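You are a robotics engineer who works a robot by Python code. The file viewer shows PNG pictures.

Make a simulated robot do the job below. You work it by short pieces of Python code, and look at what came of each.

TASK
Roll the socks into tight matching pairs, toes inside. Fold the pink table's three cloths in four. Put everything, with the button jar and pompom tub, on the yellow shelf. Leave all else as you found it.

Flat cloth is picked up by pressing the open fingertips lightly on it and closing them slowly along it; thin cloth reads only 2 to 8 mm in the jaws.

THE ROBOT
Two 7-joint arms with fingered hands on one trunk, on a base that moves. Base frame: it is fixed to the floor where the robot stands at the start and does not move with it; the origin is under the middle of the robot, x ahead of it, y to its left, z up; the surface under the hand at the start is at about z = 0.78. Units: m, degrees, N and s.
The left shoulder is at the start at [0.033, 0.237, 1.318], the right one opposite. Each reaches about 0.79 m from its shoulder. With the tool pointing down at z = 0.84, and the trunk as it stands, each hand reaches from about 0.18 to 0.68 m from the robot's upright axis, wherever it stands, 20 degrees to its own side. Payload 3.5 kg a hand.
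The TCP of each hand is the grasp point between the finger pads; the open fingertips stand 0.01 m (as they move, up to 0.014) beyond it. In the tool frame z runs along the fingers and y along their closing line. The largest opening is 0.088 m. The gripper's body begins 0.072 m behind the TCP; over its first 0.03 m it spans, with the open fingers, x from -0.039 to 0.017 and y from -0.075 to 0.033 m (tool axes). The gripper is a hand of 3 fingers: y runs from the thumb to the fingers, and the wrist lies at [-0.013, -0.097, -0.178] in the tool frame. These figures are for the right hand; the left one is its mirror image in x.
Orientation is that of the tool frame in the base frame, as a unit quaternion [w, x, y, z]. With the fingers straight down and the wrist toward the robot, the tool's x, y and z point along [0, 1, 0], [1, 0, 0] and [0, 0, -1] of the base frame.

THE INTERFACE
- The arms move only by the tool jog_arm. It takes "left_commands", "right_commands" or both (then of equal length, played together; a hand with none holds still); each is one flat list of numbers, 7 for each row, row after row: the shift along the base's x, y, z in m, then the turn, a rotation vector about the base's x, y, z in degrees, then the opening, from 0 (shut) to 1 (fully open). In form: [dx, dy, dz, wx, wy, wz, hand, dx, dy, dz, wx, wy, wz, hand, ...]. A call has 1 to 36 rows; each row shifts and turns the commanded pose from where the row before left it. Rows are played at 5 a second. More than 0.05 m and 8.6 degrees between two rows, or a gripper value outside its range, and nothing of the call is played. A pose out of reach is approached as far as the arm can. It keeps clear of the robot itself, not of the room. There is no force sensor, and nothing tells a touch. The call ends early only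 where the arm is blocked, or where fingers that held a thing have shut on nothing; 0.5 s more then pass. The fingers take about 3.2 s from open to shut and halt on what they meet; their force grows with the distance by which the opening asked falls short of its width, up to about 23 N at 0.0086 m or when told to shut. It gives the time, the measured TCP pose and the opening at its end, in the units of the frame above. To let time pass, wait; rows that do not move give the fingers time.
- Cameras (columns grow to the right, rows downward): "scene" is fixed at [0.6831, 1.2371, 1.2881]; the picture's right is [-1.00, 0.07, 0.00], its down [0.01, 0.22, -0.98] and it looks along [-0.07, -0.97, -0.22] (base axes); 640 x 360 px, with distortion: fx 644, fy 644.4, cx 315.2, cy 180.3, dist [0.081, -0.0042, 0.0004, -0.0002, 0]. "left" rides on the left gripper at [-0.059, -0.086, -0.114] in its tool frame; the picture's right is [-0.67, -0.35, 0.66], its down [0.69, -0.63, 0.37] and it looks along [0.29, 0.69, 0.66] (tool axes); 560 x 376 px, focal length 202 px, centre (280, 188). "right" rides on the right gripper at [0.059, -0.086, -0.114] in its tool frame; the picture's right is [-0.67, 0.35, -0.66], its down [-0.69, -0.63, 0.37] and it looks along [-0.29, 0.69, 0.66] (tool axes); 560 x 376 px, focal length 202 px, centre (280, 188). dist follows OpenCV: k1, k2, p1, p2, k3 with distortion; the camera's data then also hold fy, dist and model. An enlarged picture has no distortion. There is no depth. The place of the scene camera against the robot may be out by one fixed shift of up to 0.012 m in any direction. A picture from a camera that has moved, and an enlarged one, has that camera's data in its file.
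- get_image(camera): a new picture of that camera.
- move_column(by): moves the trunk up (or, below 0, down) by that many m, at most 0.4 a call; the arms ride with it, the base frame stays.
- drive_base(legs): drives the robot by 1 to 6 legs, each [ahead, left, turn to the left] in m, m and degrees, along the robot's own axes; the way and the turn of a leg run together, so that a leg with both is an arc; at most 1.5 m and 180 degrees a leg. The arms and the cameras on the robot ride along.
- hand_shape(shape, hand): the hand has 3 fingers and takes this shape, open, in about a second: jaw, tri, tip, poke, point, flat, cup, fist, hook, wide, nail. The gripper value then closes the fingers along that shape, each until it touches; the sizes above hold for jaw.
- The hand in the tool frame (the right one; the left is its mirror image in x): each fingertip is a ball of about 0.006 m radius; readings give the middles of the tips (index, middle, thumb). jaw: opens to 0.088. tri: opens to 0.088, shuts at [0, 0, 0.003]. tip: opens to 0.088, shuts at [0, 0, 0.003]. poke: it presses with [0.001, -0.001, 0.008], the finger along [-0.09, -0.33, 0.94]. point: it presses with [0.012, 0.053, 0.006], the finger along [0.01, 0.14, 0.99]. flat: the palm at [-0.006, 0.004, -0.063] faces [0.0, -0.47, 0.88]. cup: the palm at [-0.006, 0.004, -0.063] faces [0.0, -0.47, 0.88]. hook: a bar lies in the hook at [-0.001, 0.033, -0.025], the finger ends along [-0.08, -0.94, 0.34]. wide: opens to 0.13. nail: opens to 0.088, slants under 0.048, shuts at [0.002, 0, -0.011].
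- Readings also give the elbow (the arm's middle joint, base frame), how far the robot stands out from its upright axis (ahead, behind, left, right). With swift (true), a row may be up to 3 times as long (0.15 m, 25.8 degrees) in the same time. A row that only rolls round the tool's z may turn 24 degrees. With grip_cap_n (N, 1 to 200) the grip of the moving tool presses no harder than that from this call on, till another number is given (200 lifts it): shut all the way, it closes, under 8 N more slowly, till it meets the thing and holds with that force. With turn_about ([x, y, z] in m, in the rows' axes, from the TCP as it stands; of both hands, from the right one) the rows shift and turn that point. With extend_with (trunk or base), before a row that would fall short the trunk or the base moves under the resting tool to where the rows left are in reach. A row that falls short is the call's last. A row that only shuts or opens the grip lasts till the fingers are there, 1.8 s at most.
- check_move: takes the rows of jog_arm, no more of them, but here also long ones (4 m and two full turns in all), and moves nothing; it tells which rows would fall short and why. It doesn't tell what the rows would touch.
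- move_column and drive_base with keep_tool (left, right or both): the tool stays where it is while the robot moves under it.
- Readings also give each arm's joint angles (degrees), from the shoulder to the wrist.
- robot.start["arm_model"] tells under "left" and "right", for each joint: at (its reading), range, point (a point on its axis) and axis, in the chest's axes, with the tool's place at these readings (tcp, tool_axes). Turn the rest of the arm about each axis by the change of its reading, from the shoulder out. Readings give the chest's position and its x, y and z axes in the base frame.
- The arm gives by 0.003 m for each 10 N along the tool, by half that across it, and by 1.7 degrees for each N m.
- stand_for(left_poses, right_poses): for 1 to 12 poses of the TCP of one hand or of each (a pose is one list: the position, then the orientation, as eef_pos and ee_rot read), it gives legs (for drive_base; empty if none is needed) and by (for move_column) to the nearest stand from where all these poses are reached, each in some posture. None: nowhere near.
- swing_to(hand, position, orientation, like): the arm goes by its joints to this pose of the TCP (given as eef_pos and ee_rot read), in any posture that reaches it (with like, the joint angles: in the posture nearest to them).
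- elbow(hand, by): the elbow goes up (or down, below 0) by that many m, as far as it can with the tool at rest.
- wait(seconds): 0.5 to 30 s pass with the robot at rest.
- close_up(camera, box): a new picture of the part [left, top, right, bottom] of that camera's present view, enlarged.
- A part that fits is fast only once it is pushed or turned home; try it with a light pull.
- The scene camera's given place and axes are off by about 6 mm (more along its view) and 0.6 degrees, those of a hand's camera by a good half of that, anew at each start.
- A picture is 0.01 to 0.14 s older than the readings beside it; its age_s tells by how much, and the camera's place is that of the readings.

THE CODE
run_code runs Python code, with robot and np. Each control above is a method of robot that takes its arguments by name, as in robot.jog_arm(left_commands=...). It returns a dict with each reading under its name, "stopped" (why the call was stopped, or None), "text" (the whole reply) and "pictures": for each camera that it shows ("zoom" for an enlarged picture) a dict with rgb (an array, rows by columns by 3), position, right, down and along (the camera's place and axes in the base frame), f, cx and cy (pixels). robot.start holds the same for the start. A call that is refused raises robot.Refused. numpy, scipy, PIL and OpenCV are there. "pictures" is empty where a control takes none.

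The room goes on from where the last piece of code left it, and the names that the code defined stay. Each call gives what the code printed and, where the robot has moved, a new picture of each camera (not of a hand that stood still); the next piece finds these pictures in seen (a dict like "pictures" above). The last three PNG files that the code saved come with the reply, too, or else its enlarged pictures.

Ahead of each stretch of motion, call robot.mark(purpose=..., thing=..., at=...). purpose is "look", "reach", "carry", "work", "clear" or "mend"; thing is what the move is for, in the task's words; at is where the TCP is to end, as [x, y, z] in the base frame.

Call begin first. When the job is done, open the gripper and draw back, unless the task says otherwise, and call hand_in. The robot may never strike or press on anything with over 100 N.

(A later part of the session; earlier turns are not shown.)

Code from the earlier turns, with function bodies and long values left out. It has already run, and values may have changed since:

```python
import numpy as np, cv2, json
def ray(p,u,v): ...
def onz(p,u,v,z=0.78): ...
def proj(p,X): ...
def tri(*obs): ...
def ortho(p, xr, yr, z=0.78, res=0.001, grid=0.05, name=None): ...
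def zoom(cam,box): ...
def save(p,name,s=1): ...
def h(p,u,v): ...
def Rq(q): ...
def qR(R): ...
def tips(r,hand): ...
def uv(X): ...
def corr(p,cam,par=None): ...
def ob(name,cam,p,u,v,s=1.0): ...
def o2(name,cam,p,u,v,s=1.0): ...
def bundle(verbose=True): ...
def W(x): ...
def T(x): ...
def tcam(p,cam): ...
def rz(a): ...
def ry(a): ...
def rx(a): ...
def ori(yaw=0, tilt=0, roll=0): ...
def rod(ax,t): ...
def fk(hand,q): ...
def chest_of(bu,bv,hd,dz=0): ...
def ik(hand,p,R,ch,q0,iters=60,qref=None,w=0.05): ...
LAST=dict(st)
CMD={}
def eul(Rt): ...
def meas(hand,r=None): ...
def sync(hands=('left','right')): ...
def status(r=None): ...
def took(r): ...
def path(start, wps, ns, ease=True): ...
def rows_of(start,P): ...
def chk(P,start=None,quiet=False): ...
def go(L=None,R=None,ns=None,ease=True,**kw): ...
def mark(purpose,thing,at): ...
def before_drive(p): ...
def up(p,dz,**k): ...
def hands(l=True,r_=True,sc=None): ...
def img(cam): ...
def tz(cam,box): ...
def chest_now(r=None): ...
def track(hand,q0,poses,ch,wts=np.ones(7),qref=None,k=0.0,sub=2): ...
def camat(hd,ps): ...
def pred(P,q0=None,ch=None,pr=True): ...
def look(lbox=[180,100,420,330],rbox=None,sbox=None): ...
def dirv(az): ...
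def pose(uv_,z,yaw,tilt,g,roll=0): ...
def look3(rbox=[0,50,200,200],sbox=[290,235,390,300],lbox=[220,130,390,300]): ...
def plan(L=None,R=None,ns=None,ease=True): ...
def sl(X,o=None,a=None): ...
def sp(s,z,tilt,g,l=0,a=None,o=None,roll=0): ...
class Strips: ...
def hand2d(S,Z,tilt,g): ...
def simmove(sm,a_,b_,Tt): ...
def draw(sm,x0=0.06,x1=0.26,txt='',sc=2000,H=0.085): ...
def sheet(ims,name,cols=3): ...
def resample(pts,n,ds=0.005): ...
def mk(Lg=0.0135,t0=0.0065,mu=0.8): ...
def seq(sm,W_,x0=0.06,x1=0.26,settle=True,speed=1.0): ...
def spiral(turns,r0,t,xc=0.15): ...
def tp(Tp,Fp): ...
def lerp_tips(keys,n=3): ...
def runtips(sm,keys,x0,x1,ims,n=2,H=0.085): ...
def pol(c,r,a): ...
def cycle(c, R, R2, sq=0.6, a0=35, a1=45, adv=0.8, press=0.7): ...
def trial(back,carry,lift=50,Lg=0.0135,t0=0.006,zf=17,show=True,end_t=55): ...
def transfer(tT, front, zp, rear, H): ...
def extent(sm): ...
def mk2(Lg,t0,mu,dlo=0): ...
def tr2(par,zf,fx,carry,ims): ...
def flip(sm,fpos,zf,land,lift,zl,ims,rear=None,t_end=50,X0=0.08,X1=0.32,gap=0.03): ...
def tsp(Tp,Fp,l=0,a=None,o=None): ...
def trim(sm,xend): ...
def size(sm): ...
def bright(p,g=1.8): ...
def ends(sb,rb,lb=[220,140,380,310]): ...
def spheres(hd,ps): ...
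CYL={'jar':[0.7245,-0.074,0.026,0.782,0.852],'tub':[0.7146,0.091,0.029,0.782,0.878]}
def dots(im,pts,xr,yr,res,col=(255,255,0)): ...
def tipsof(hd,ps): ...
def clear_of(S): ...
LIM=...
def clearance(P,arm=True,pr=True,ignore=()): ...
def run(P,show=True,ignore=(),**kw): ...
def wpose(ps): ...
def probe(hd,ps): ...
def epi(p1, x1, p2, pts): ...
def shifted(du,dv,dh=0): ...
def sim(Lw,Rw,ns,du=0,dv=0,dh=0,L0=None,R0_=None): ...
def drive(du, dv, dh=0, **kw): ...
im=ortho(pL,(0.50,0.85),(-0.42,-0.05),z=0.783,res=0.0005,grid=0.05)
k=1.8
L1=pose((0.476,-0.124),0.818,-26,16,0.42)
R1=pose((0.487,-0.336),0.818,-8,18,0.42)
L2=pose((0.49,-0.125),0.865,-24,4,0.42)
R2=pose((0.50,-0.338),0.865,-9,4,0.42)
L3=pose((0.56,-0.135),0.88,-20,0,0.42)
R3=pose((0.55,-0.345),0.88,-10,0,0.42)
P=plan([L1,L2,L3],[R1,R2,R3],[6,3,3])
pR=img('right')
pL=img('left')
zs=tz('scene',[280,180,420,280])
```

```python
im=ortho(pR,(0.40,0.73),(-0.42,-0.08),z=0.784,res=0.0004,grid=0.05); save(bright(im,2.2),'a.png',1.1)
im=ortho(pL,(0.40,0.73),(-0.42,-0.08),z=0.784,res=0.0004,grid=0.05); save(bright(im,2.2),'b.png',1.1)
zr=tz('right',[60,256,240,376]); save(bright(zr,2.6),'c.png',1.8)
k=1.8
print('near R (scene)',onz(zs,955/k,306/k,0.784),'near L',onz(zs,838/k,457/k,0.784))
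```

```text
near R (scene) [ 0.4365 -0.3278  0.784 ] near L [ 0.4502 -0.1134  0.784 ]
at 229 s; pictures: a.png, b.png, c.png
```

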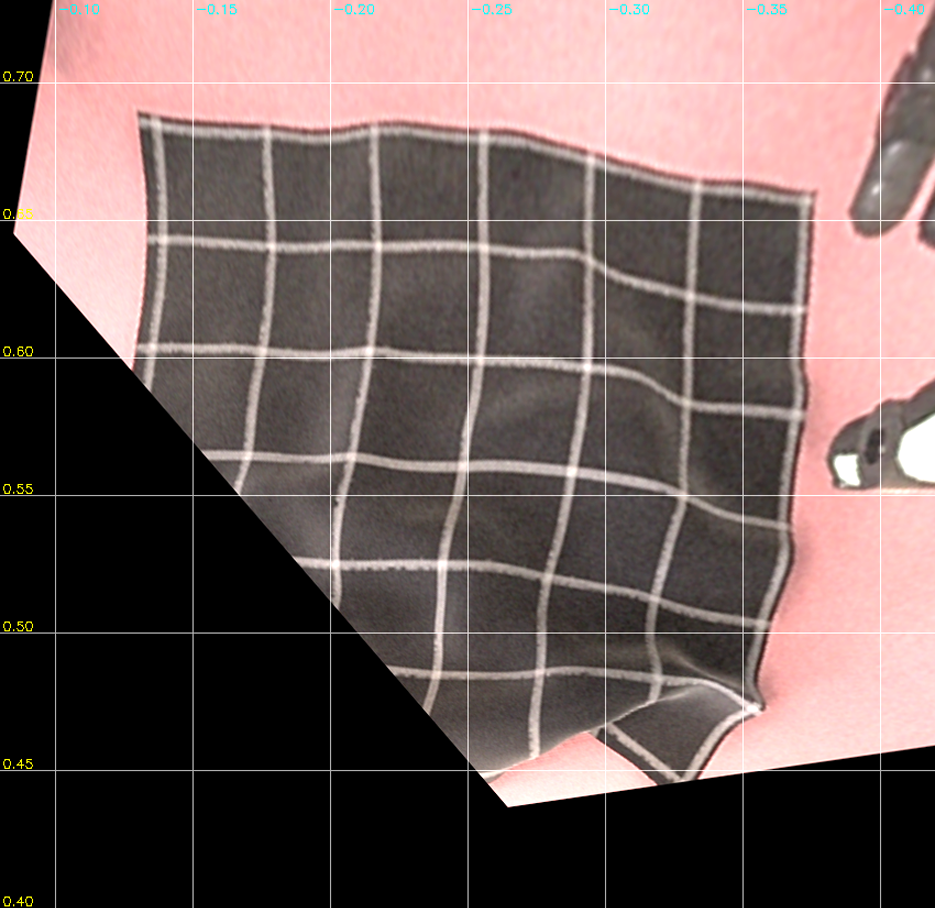

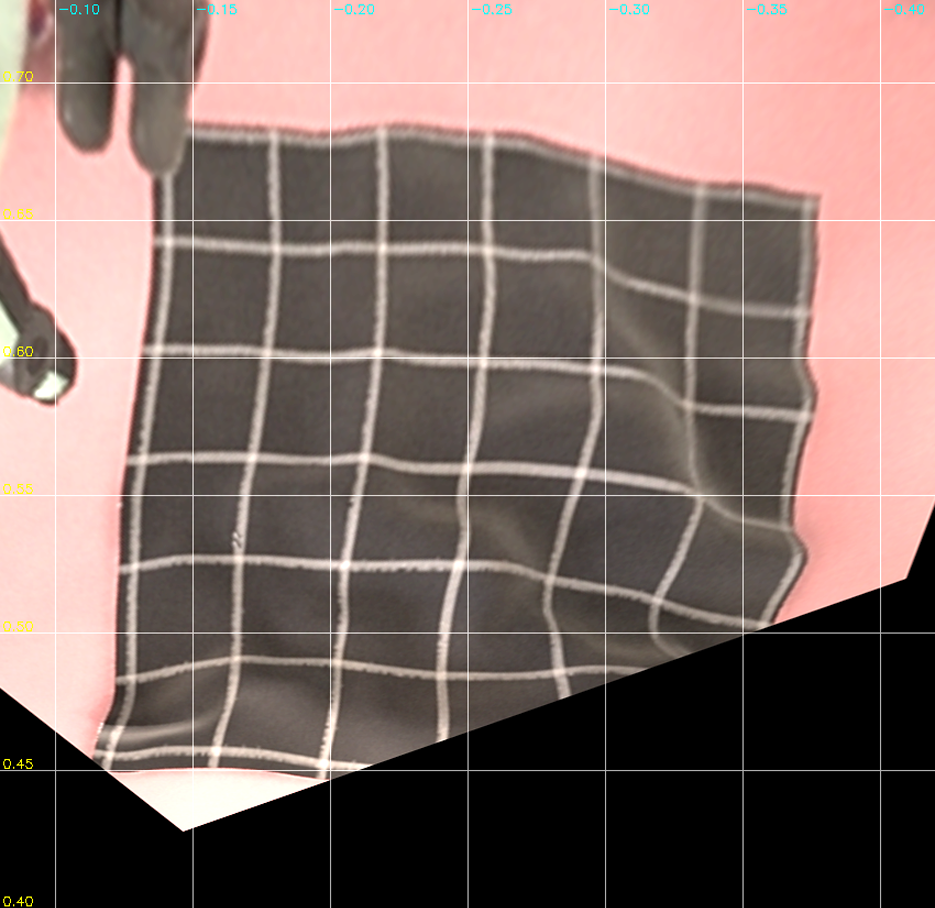

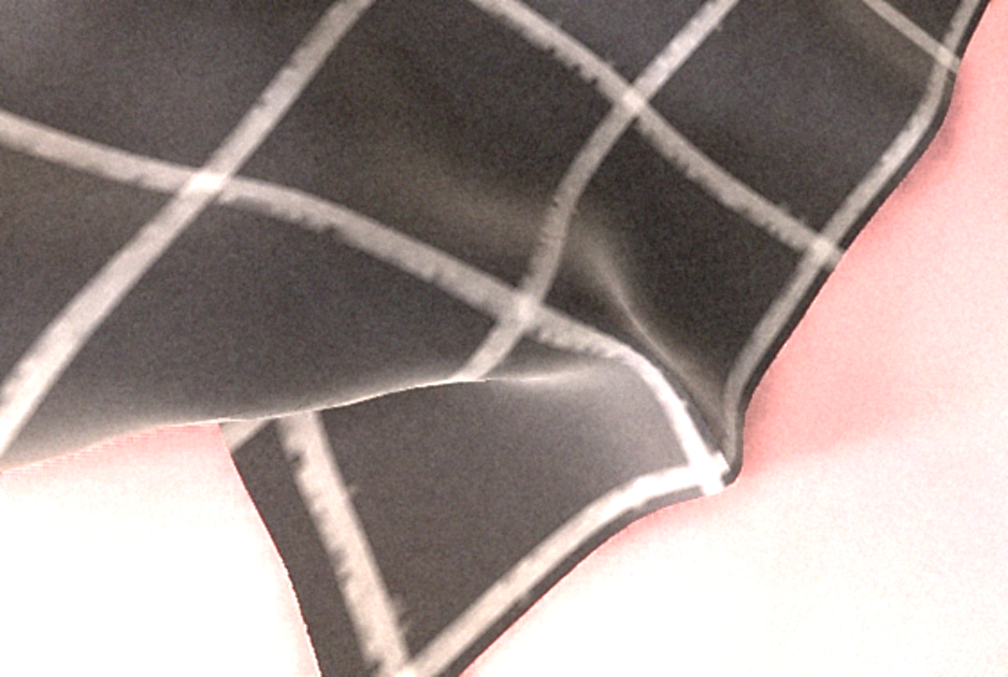

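```python
Lw=[pose((0.478,-0.131),0.79,-25,-2,0.36),pose((0.55,-0.135),0.89,-25,8,0),pose((0.675,-0.147),0.815,-25,25,0)]
Rw=[pose((0.452,-0.343),0.79,8,-2,0.36),pose((0.525,-0.347),0.89,4,8,0),pose((0.65,-0.36),0.815,0,25,0)]
for du,dv,dh in [(0.04,0.065,-10),(0.05,0.05,-8),(0.055,0.07,-10)]:
    print('---',du,dv,dh); sim(Lw,Rw,[8,6,6],du,dv,dh)
    sim(Lw+[pose((0.61,-0.25),0.79,-96,-2,0.4)],None,[8,6,6,10],du,dv,dh)
```

```text
--- 0.04 0.065 -10
left [  0.478  -0.131   0.79  -25.     -2.      0.   ] q [  44.   16.  -59.  111.   42. -119.  108.] err 0.0 elbow [0.427 0.2   0.892]
left [  0.55   -0.135   0.89  -25.      8.      0.   ] q [  55.   11.  -36.  103.   70. -139.  103.] err 0.0 elbow [0.46  0.152 0.934]
left [  0.675  -0.147   0.815 -25.     25.      0.   ] q [  73.    8.  -32.   44.   66. -102.   62.] err 0.0 elbow [0.49  0.095 1.015]
right [ 0.452 -0.343  0.79   8.    -2.     0.   ] q [ 16.  38. -12. 116.  63. -83.  26.] err 0.0 elbow [ 0.075 -0.402  0.893]
right [ 0.525 -0.347  0.89   4.     8.     0.   ] q [  44.   41.  -18.  104.   83. -110.   49.] err 0.0 elbow [ 0.202 -0.431  0.96 ]
right [ 0.65  -0.36   0.815  0.    25.     0.   ] q [ 77.  19. -28.  26.  71. -90.  20.] err 0.0 elbow [ 0.357 -0.319  1.05 ]
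left [  0.478  -0.131   0.79  -25.     -2.      0.   ] q [  44.   16.  -59.  111.   42. -119.  108.] err 0.0 elbow [0.427 0.2   0.892]
left [  0.55   -0.135   0.89  -25.      8.      0.   ] q [  55.   11.  -36.  103.   70. -139.  103.] err 0.0 elbow [0.46  0.152 0.934]
left [  0.675  -0.147   0.815 -25.     25.      0.   ] q [  73.    8.  -32.   44.   65. -102.   62.] err 0.0 elbow [0.49  0.095 1.015]
left [  0.61  -0.25   0.79 -96.    -2.     0.  ] q [ 68.   2. -33.  43.  81. -71. -26.] err 0.0 elbow [0.467 0.084 0.987]
--- 0.05 0.05 -8
left [  0.478  -0.131   0.79  -25.     -2.      0.   ] q [  43.   16.  -60.  113.   42. -120.  108.] err 0.0 elbow [0.427 0.199 0.889]
left [  0.55   -0.135   0.89  -25.      8.      0.   ] q [  53.   10.  -36.  105.   71. -141.  104.] err 0.0 elbow [0.458 0.148 0.928]
left [  0.675  -0.147   0.815 -25.     25.      0.   ] q [  71.    7.  -32.   49.   66. -105.   64.] err 0.0 elbow [0.494 0.097 1.004]
right [ 0.452 -0.343  0.79   8.    -2.     0.   ] q [ 12.  39. -11. 121.  62. -83.  29.] err 0.0 elbow [ 0.078 -0.416  0.892]
right [ 0.525 -0.347  0.89   4.     8.     0.   ] q [  41.   43.  -17.  110.   84. -111.   54.] err 0.0 elbow [ 0.21  -0.449  0.956]
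right [ 0.65  -0.36   0.815  0.    25.     0.   ] q [  68.   24.  -27.   45.   73. -100.   31.] err 0.0 elbow [ 0.35  -0.357  1.015]
left [  0.478  -0.131   0.79  -25.     -2.      0.   ] q [  43.   16.  -60.  113.   42. -120.  108.] err 0.0 elbow [0.427 0.199 0.889]
left [  0.55   -0.135   0.89  -25.      8.      0.   ] q [  53.   10.  -36.  105.   71. -141.  104.] err 0.0 elbow [0.458 0.148 0.928]
left [  0.675  -0.147   0.815 -25.     25.      0.   ] q [  71.    7.  -32.   49.   66. -105.   64.] err 0.0 elbow [0.494 0.097 1.003]
left [  0.61  -0.25   0.79 -96.    -2.     0.  ] q [ 66.   3. -35.  49.  81. -73. -23.] err 0.0 elbow [0.471 0.088 0.976]
--- 0.055 0.07 -10
left [  0.478  -0.131   0.79  -25.     -2.      0.   ] q [  43.   14.  -60.  111.   42. -121.  110.] err 0.0 elbow [0.435 0.197 0.889]
left [  0.55   -0.135   0.89  -25.      8.      0.   ] q [  53.    8.  -36.  104.   70. -143.  105.] err 0.0 elbow [0.462 0.147 0.925]
left [  0.675  -0.147   0.815 -25.     25.      0.   ] q [  71.    7.  -32.   49.   65. -105.   66.] err 0.0 elbow [0.501 0.102 1.004]
right [ 0.452 -0.343  0.79   8.    -2.     0.   ] q [ 13.  40. -10. 118.  64. -82.  26.] err 0.0 elbow [ 0.075 -0.399  0.894]
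right [ 0.525 -0.347  0.89   4.     8.     0.   ] q [  42.   43.  -17.  107.   84. -109.   50.] err 0.0 elbow [ 0.203 -0.434  0.96 ]
right [ 0.65  -0.36   0.815  0.    25.     0.   ] q [ 71.  22. -27.  39.  73. -96.  26.] err 0.0 elbow [ 0.352 -0.337  1.026]
left [  0.478  -0.131   0.79  -25.     -2.      0.   ] q [  43.   14.  -60.  111.   42. -121.  110.] err 0.0 elbow [0.435 0.197 0.889]
left [  0.55   -0.135   0.89  -25.      8.      0.   ] q [  53.    8.  -36.  104.   70. -143.  105.] err 0.0 elbow [0.462 0.147 0.925]
left [  0.675  -0.147   0.815 -25.     25.      0.   ] q [  71.    7.  -31.   49.   65. -105.   66.] err 0.0 elbow [0.5   0.102 1.003]
left [  0.61  -0.25   0.79 -96.    -2.     0.  ] q [ 66.   2. -34.  47.  80. -72. -22.] err 0.0 elbow [0.478 0.093 0.979]
at 229 s; pictures: none, as the robot has not moved
```

```python
CYL['green']=[0.60,0.08,0.045,0.782,0.83]; CYL['purple']=[0.485,0.068,0.048,0.782,0.83]; LIM['green']=LIM['purple']=0.006
gl=pose((0.4775,-0.1315),0.789,-25,-1.5,0.365)
mark('reach','black cloth',gl)
drive(0.045,0.07,-10); status()
def at_thumb(Tuv,zt,yaw,tilt,g,hd='right'):
    ps=np.array(pose(Tuv,zt,yaw,tilt,g),float); th=tipsof(hd,ps)[2]; ps[:3]+=np.array([Tuv[0],Tuv[1],zt])-th; return ps
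r1=at_thumb((0.453,-0.327),0.7875,2,-18,0.365)
P=plan([up(gl,0.035),up(gl,0.008)],[up(r1,0.04),up(r1,0.012)],[6,3])
clearance(P)
run(P)
pR=img('right'); pL=img('left')
zl=tz('left',[230,130,430,330]); save(bright(zl,2.2),'a.png',1.6)
zr=tz('right',[130,130,330,330]); save(bright(zr,2.4),'b.png',1.6)
im=ortho(pR,(0.39,0.56),(-0.40,-0.20),z=0.784,res=0.00025,grid=0.02); save(bright(im,2.2),'c.png',1.1)
```

```text
t 230.4 base [0.0968 0.0392] -20.5 chest [0.1188 0.0321 1.1331] trunk [-0.211, 0.244]
  left [ 0.579  -0.1518  0.8801] [-30.1  -0.1   0.1] err mm [0. 0. 0.] gap 0.0359 elbow [0.489 0.178 0.957] q [58.8, 18.1, -44.9, 101.5, 59.0, -116.3, 93.1]
  right [ 0.5322 -0.3569  0.88  ] [-20.3  -0.   -0.3] err mm [0. 0. 0.] gap 0.0365 elbow [ 0.194 -0.386  0.913] q [36.9, 31.1, -12.1, 111.0, 60.6, -115.3, 68.1]
left clear {'purple': (0.042, 8)} elbow end [0.44 0.2  0.9 ] q [  46.   15.  -60.  111.   45. -122.  111.] ikerr 0.0
right clear {} elbow end [ 0.05 -0.38  0.88] q [ 10.  37. -12. 121.  45. -63.  28.] ikerr 0.0
t 232.5 base [0.0967 0.0392] -20.5 chest [0.1175 0.0322 1.1331] trunk [-0.211, 0.244]
  left [ 0.4773 -0.1314  0.797 ] [-25.   -1.5  -0.2] err mm [-0.2  0.1  0. ] gap 0.0332 elbow [0.433 0.198 0.895] q [44.9, 15.0, -58.9, 111.5, 44.6, -122.0, 110.4]
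  right [ 0.4731 -0.327   0.8077] [  1.9 -18.   -0.1] err mm [-0.2 -0.7 -0.5] gap 0.0324 elbow [ 0.048 -0.381  0.882] q [9.7, 36.8, -12.7, 121.4, 44.7, -62.9, 28.5]
at 233 s; pictures: scene, right, left, a.png, b.png, c.png
```

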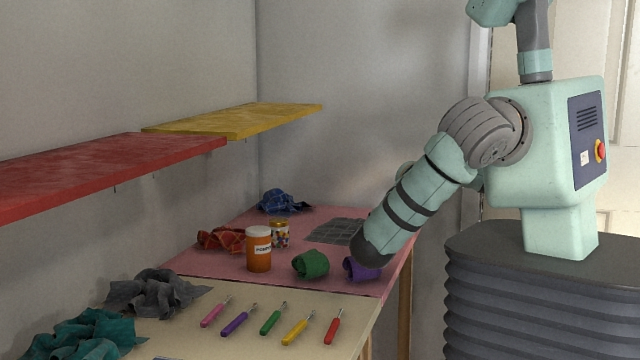

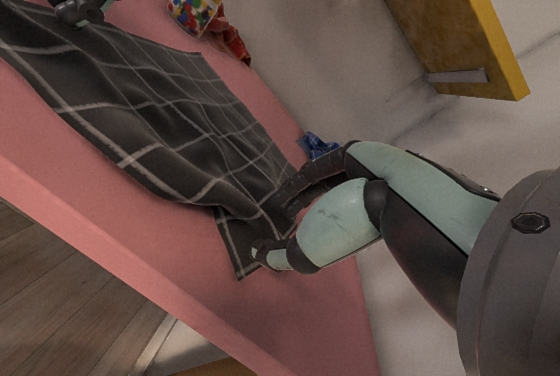

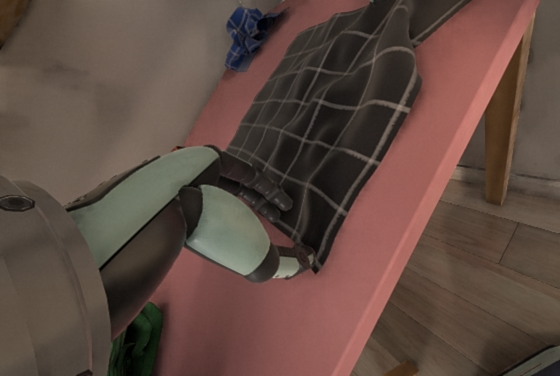

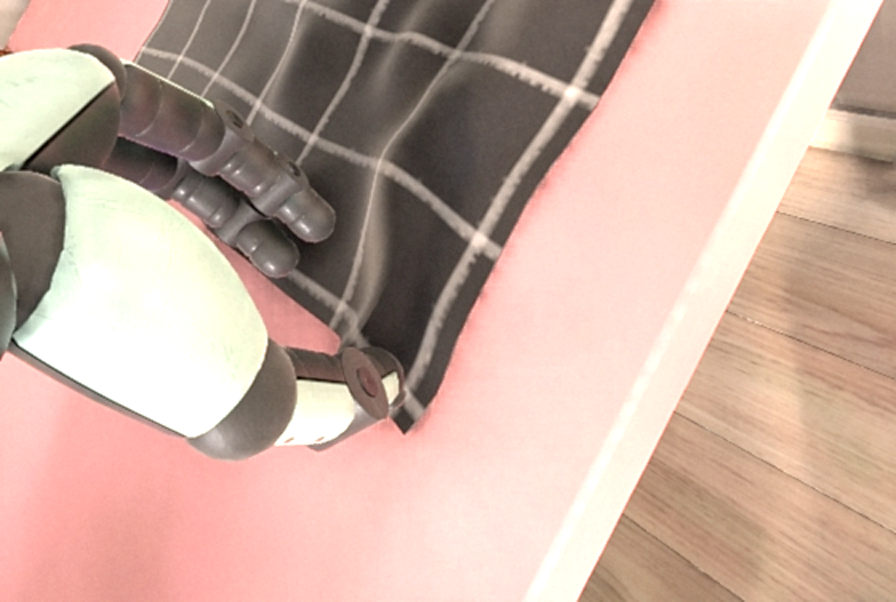

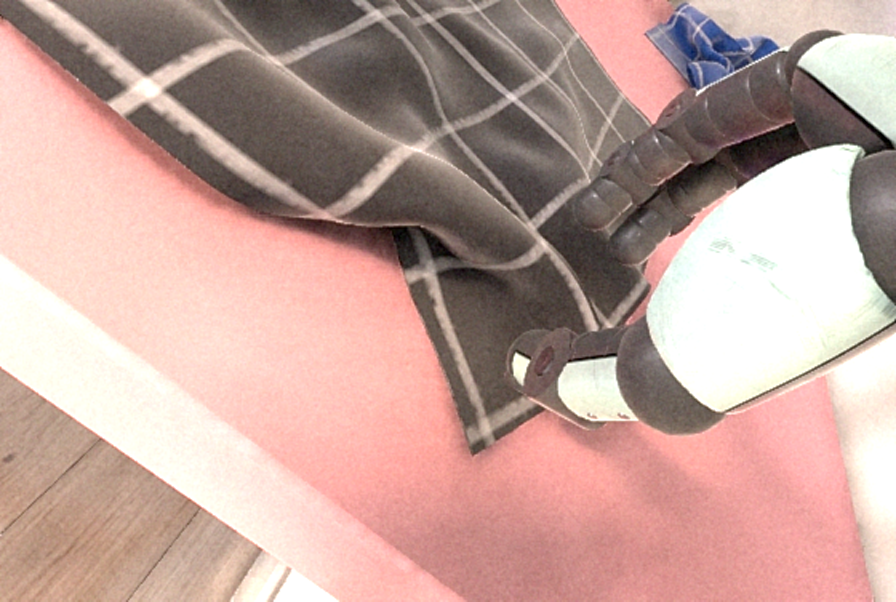

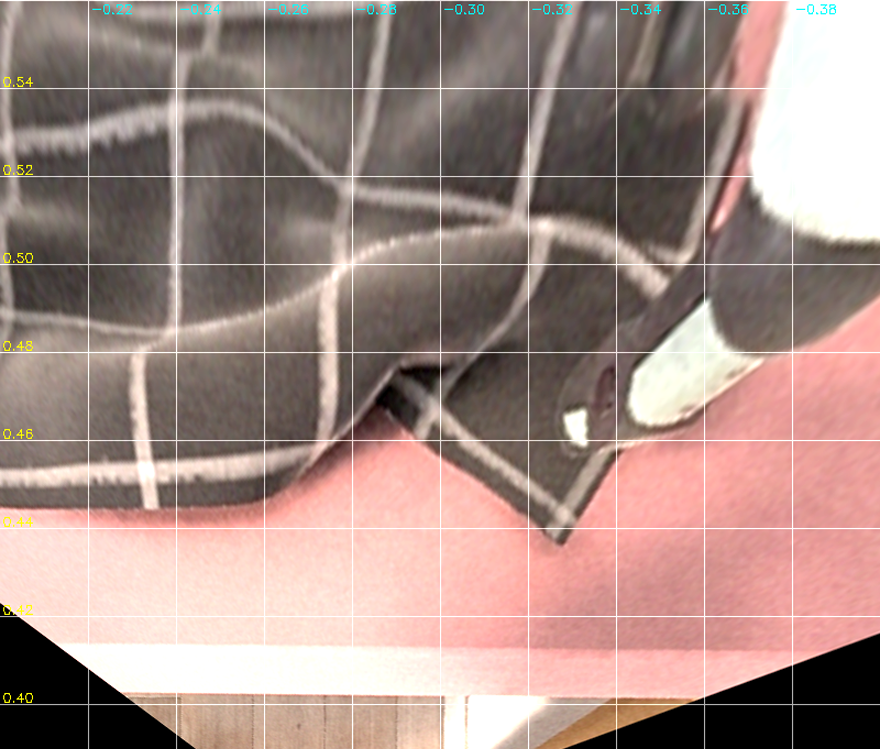

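```python
gl=pose((0.477,-0.135),0.789,-25,-1.5,0.365)
r1=at_thumb((0.448,-0.326),0.7875,2,-18,0.365)
r2=at_thumb((0.4285,-0.348),0.7875,8,-16,0.365)
r3=at_thumb((0.4285,-0.348),0.7868,8,-1.5,0.365); print(r3)
P=plan([gl,gl,gl],[r1,r2,r3],[2,5,3])
clearance(P)
mark('work','black cloth',r3)
run(P,grip_cap_n=9)
print(LAST['left_fingertips'],LAST['right_fingertips'])
zl=tz('left',[230,130,430,330]); save(bright(zl,2.2),'a.png',1.6)
zr=tz('right',[130,130,330,330]); save(bright(zr,2.4),'b.png',1.6)
im=ortho(img('right'),(0.39,0.56),(-0.40,-0.20),z=0.784,res=0.00025,grid=0.02); save(bright(im,2.2),'c.png',1.1)
```

```text
[ 0.4503 -0.3449  0.7894  8.     -1.5     0.      0.365 ]
left clear {'purple': (0.039, 1), 'table(body)': (0.037, 1)} elbow end [0.43 0.19 0.9 ] q [  45.   15.  -60.  109.   43. -120.  110.] ikerr 0.0
right clear {'wallR': (0.033, 9), 'table(body)': (0.034, 2)} elbow end [ 0.07 -0.43  0.93] q [ 18.  49. -19. 116.  64. -74.  31.] ikerr 0.0
t 235.0 base [0.0967 0.0391] -20.5 chest [0.1169 0.0329 1.1336] trunk [-0.211, 0.244]
  left [ 0.4766 -0.1347  0.7908] [-25.1  -1.3  -0.2] err mm [-0.4  0.3  1.8] gap 0.0319 elbow [0.436 0.196 0.899] q [45.8, 15.1, -60.3, 110.0, 44.2, -120.1, 110.9]
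  right [ 0.4492 -0.3455  0.7908] [ 8.  -1.4  0.1] err mm [-1.1 -0.6  1.4] gap 0.0324 elbow [ 0.072 -0.433  0.928] q [17.7, 48.4, -18.0, 116.6, 64.7, -75.4, 31.0]
[[-0.0051, 0.0212, 0.0024], [0.0093, 0.0218, 0.0032], [-0.0004, -0.0225, 0.0023]] [[0.0048, 0.0217, 0.0036], [-0.0091, 0.0214, 0.0028], [-0.0002, -0.0227, 0.002]]
at 235 s; pictures: scene, right, left, a.png, b.png, c.png
```

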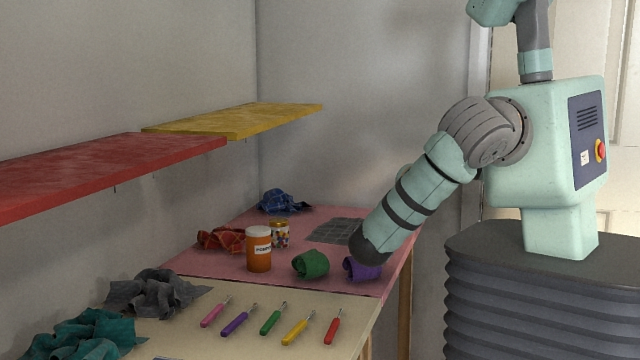

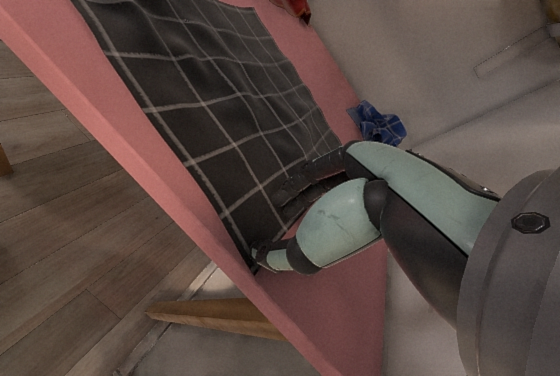

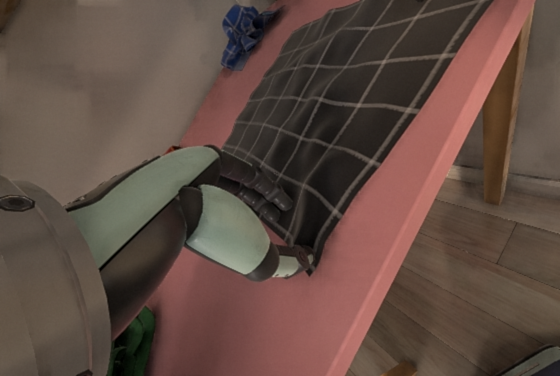

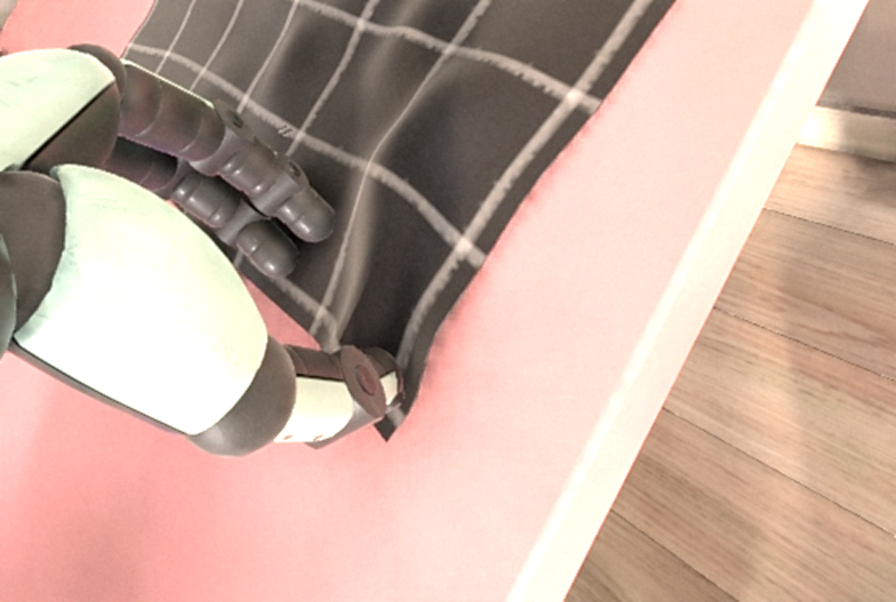

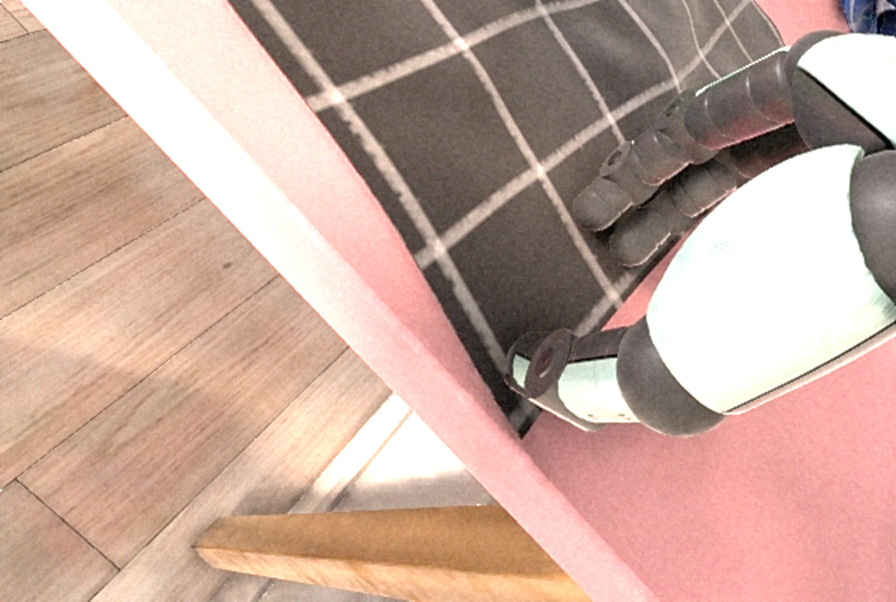

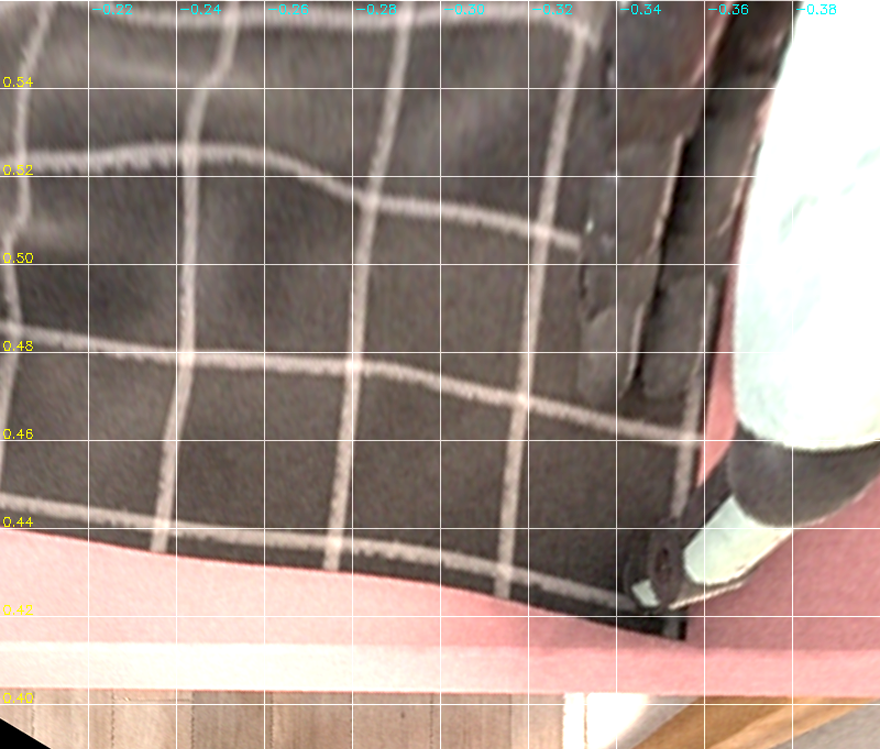

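```python
cl=up(CMD['left'],-0.0008,g=0.0,tilt=-3); cr=up(CMD['right'],-0.0008,g=0.0,tilt=-3)
mark('work','black cloth',[0.65,-0.36,0.81])
run(plan([cl,cl],[cr,cr],[9,2],ease=False),grip_cap_n=9,show=False)
print(LAST['left_fingertips'],LAST['right_fingertips'],LAST['left_finger_gap'],LAST['right_finger_gap'])
zl=tz('left',[230,130,430,330]); save(bright(zl,2.2),'a.png',1.6)
zr=tz('right',[130,130,330,330]); save(bright(zr,2.4),'b.png',1.6)
status()
Lw=[up(cl,0.02,u=0.482),pose((0.52,-0.139),0.86,-25,2,0),pose((0.575,-0.144),0.878,-25,10,0),pose((0.635,-0.149),0.85,-25,20,0)]
Rw=[up(cr,0.02,u=0.455),pose((0.493,-0.349),0.86,3,2,0),pose((0.548,-0.354),0.878,0,10,0),pose((0.608,-0.359),0.85,0,20,0)]
P=plan(Lw,Rw,[2,3,3,3]); clearance(P)
```

```text
[[-0.0049, 0.0068, 0.0018], [0.0099, 0.0077, 0.0016], [-0.0006, -0.0055, 0.0005]] [[0.0048, 0.0086, 0.0021], [-0.0095, 0.007, 0.0018], [0.0009, -0.0037, -0.0008]] 0.0084 0.0081
t 237.8 base [0.0967 0.0391] -20.5 chest [0.117  0.0324 1.1337] trunk [-0.211, 0.244]
  left [ 0.4772 -0.1349  0.7892] [-25.1  -2.9   0.2] err mm [0.2 0.1 1. ] gap 0.0084 elbow [0.436 0.197 0.898] q [45.7, 15.3, -61.5, 110.1, 42.0, -119.6, 111.2]
  right [ 0.4495 -0.345   0.7895] [ 8.  -3.1 -0.2] err mm [-0.8 -0.   0.9] gap 0.0081 elbow [ 0.066 -0.43   0.925] q [16.4, 47.9, -17.5, 117.0, 62.9, -73.1, 29.7]
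left clear {'purple': (0.042, 0), 'table(body)': (0.044, 0)} elbow end [0.49 0.13 0.99] q [  67.   11.  -35.   69.   70. -115.   80.] ikerr 0.0
right clear {'wallR': (0.017, 4), 'table(body)': (0.044, 0)} elbow end [ 0.29 -0.39  1.01] q [  63.   34.  -32.   66.   82. -102.   40.] ikerr 0.0
at 238 s; pictures: scene, right, left, a.png, b.png
```

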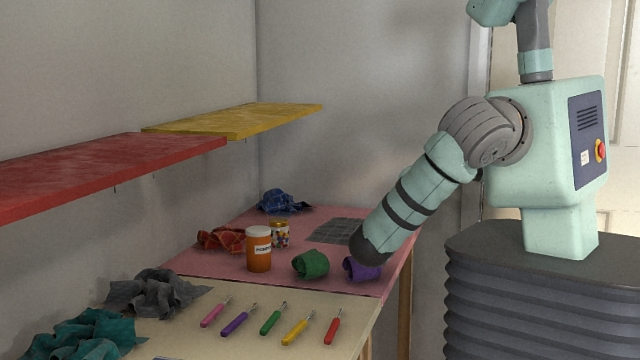

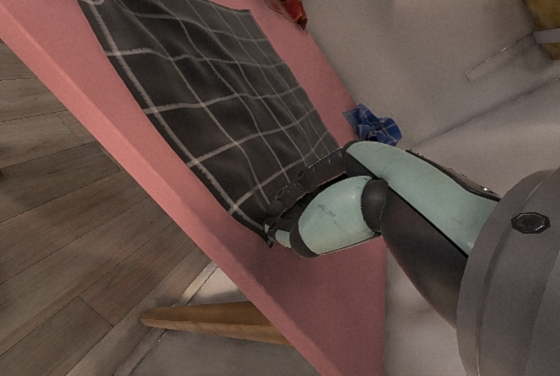

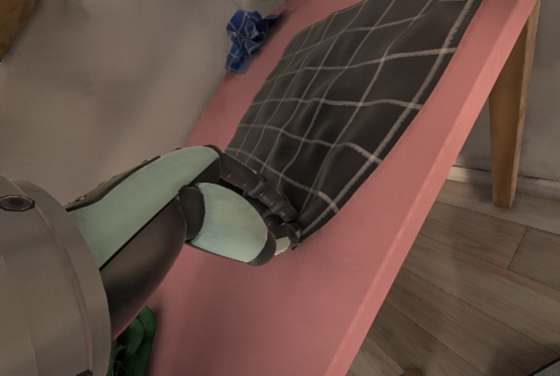

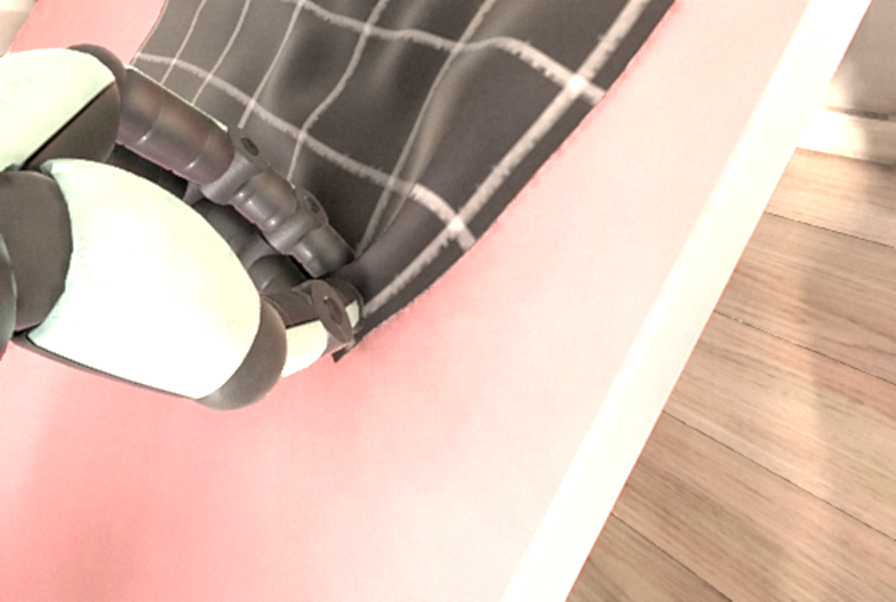

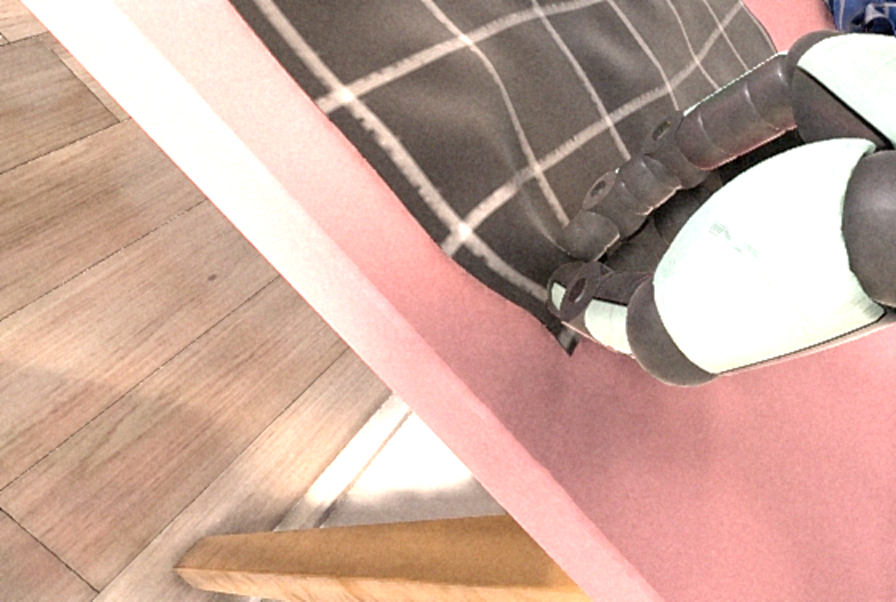

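```python
Lw=[up(cl,0.02,u=0.482),pose((0.52,-0.139),0.858,-20,2,0),pose((0.575,-0.143),0.876,-10,12,0),pose((0.635,-0.147),0.85,0,24,0)]
Rw=[up(cr,0.02,u=0.455,yaw=4),pose((0.493,-0.349),0.858,-6,2,0),pose((0.548,-0.354),0.876,-12,12,0),pose((0.608,-0.358),0.85,-17,24,0)]
P=plan(Lw,Rw,[2,3,3,4]); clearance(P)
run(P)
pR=img('right'); pL=img('left')
save(bright(pL,2),'a.png',1.8); save(bright(pR,2),'b.png',1.8)
zs=tz('scene',[280,180,420,280]); save(bright(zs,2),'c.png',1.8)
```

```text
left clear {'purple': (0.04, 4), 'table(body)': (0.044, 0)} elbow end [0.48 0.11 0.98] q [  66.    6.  -27.   64.   68. -128.  106.] ikerr 0.0
right clear {'wallR': (0.028, 4), 'table(body)': (0.044, 0)} elbow end [ 0.3  -0.38  1.01] q [  64.   31.  -30.   63.   80. -110.   59.] ikerr 0.0
hand-hand 0.032 10
t 240.8 base [0.0967 0.0392] -20.5 chest [0.1193 0.0318 1.133 ] trunk [-0.211, 0.244]
  left [ 0.6345 -0.1471  0.8499] [-0.1 23.9  0.2] err mm [-0.5 -0.1 -0.1] gap 0.0078 elbow [0.498 0.124 0.998] q [69.1, 11.5, -37.4, 66.8, 77.4, -125.2, 110.8]
  right [ 0.6079 -0.3577  0.85  ] [-17.1  23.8  -0. ] err mm [-0.1  0.3  0. ] gap 0.0054 elbow [ 0.301 -0.382  1.008] q [63.9, 31.4, -30.0, 65.4, 80.8, -110.8, 60.6]
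at 241 s; pictures: scene, right, left, a.png, b.png, c.png
```

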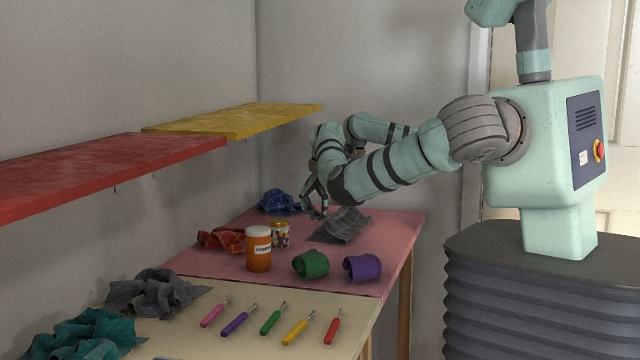

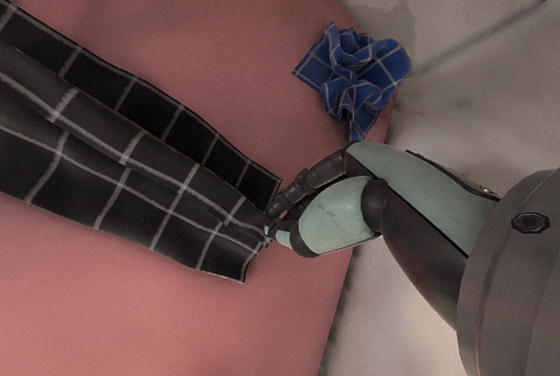

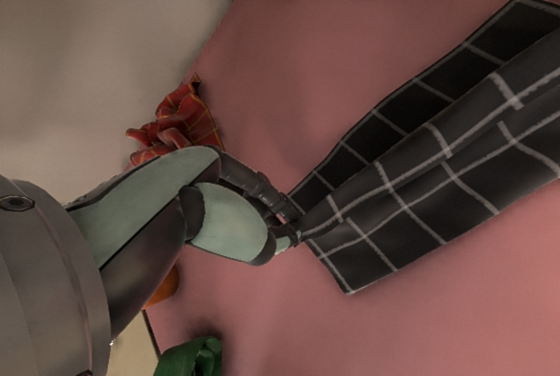

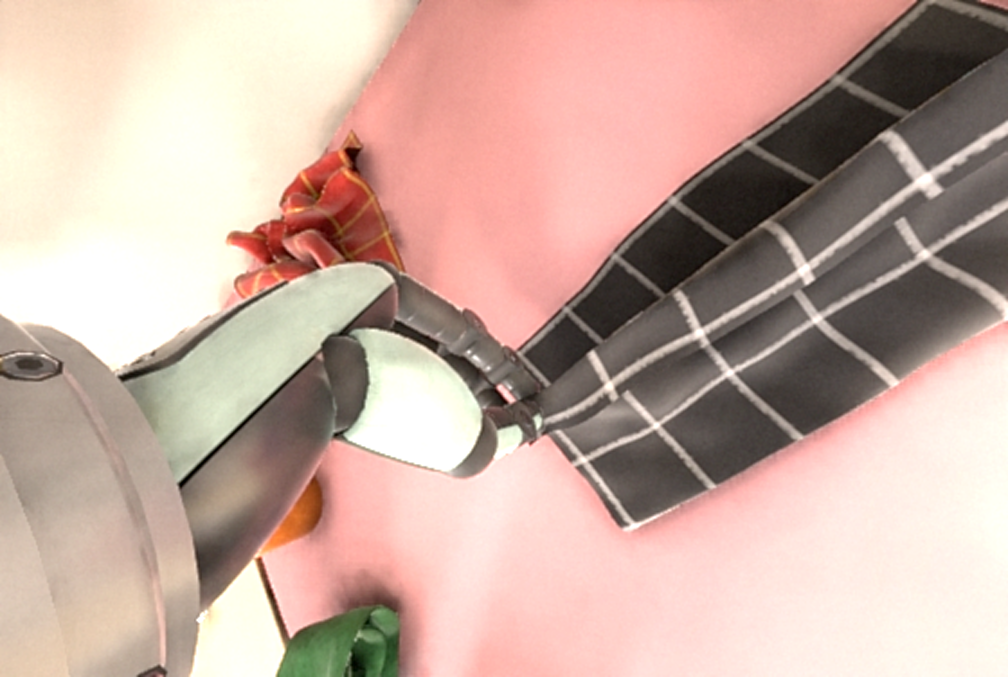

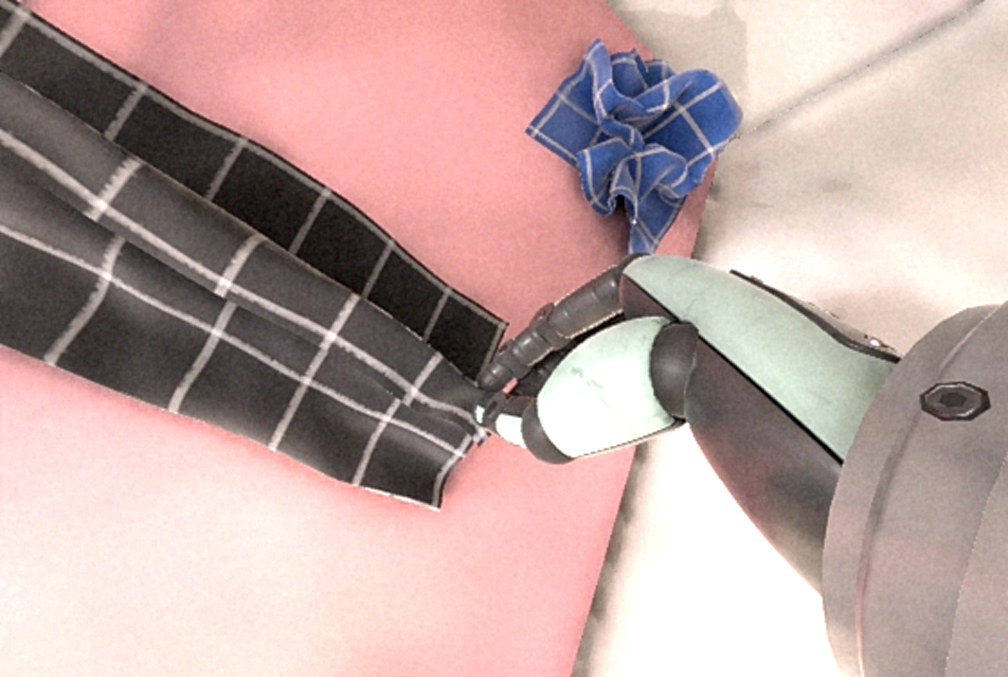

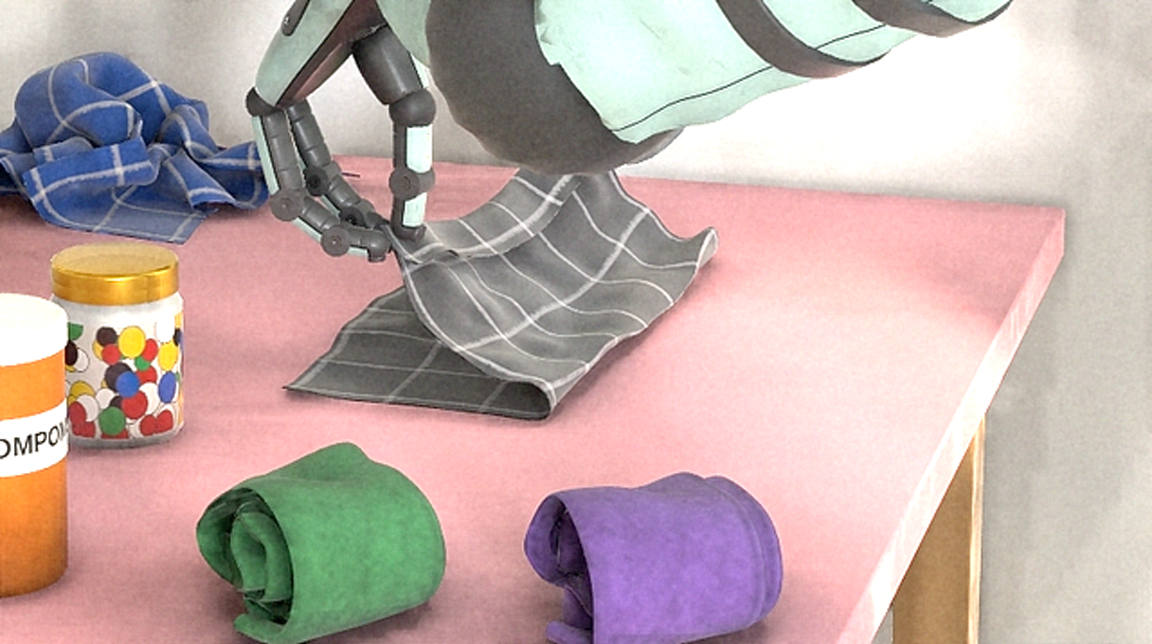

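```python
k=1.8
print('far L scene',onz(zs,283/k,388/k,0.784),'fold L scene',onz(zs,545/k,419/k,0.784), 'fold L cam',onz(pL,626/k,530/k,0.79))
print('far R',onz(pR,508/k,324/k,0.784),'fold R',onz(pR,441/k,508/k,0.79),'far R (L cam)',onz(pL,930/k,-3/k,0.784))
a=ortho(pL,(0.50,0.72),(-0.42,-0.08),z=0.785,res=0.0004,grid=0.05); b=ortho(pR,(0.50,0.72),(-0.42,-0.08),z=0.785,res=0.0004,grid=0.05)
save(bright(np.vstack([a,b]),2.2),'a.png',1)
```

```text
far L scene [ 0.6786 -0.138   0.784 ] fold L scene [ 0.5682 -0.128   0.784 ] fold L cam [ 0.5684 -0.1264  0.79  ]
far R [ 0.6634 -0.3769  0.784 ] fold R [ 0.5525 -0.3787  0.79  ] far R (L cam) [ 0.6597 -0.3714  0.784 ]
at 241 s; pictures: a.png
```

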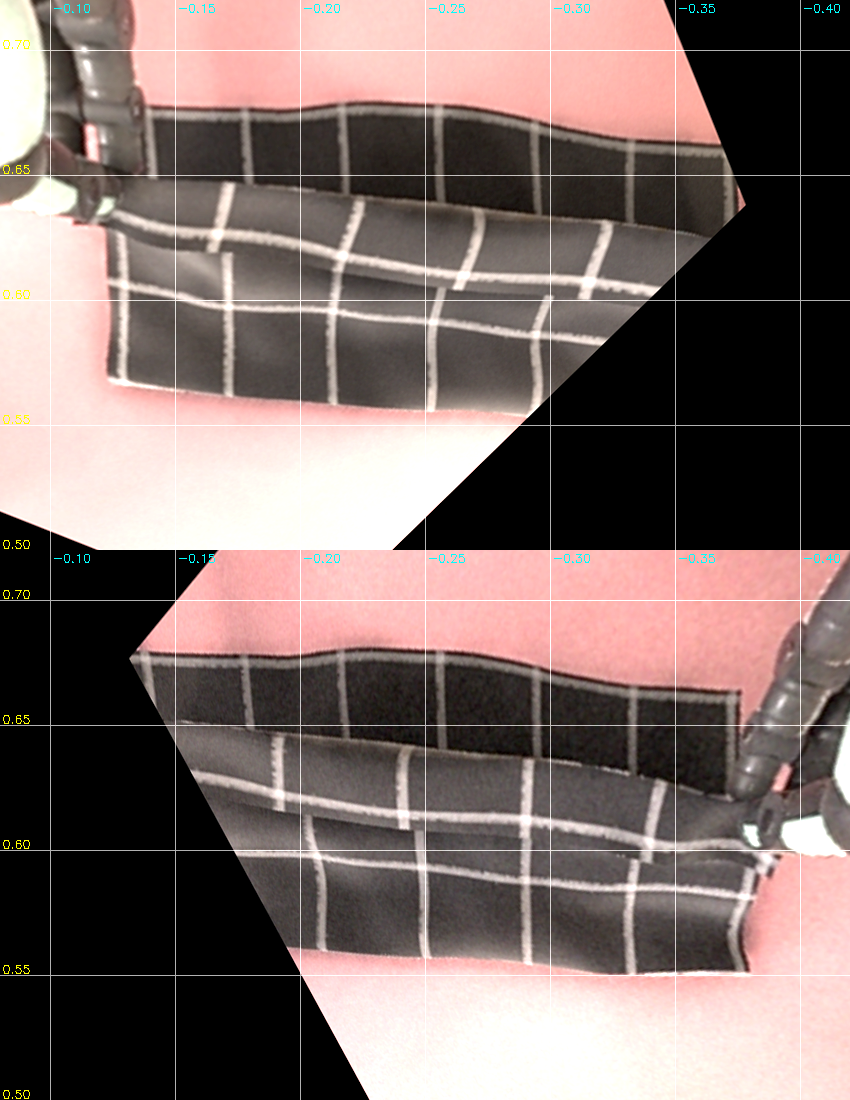

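```python
L1=pose((0.649,-0.150),0.812,2,22,0); R1=pose((0.632,-0.361),0.812,-16,21,0)
L2=pose((0.660,-0.150),0.820,0,12,0.45); R2=pose((0.643,-0.363),0.820,-14,12,0.45)
L3=pose((0.672,-0.150),0.86,-8,0,0.45); R3=pose((0.655,-0.365),0.86,-12,0,0.45)
P=plan([L1,L2,L3],[R1,R2,R3],[3,6,3]); clearance(P)
run(P)
pR=img('right'); pL=img('left')
save(bright(pL,2),'a.png',1.8); save(bright(pR,2),'b.png',1.8)
zs=tz('scene',[280,190,400,270]); save(bright(zs,2),'c.png',1.8)
```

```text
left clear {'jar': (0.032, 2)} elbow end [0.51 0.15 0.99] q [  67.   17.  -47.   78.   54. -109.  103.] ikerr 0.0
right clear {} elbow end [ 0.28 -0.4   0.99] q [ 58.  34. -30.  75.  60. -83.  49.] ikerr 0.0
hand-hand 0.027 7
t 244.0 base [0.0967 0.0391] -20.5 chest [0.1196 0.0318 1.133 ] trunk [-0.211, 0.244]
  left [ 0.6726 -0.1504  0.8595] [-7.9 -0.1 -0.1] err mm [ 0.6 -0.4 -0.5] gap 0.0378 elbow [0.503 0.152 0.99 ] q [66.7, 16.9, -46.6, 78.8, 53.9, -110.0, 103.5]
  right [ 0.6547 -0.365   0.86  ] [-12.1   0.2  -0. ] err mm [-0.3 -0.   0. ] gap 0.0397 elbow [ 0.274 -0.395  0.988] q [57.8, 34.2, -30.1, 76.1, 60.2, -84.0, 49.9]
at 244 s; pictures: scene, right, left, a.png, b.png, c.png
```

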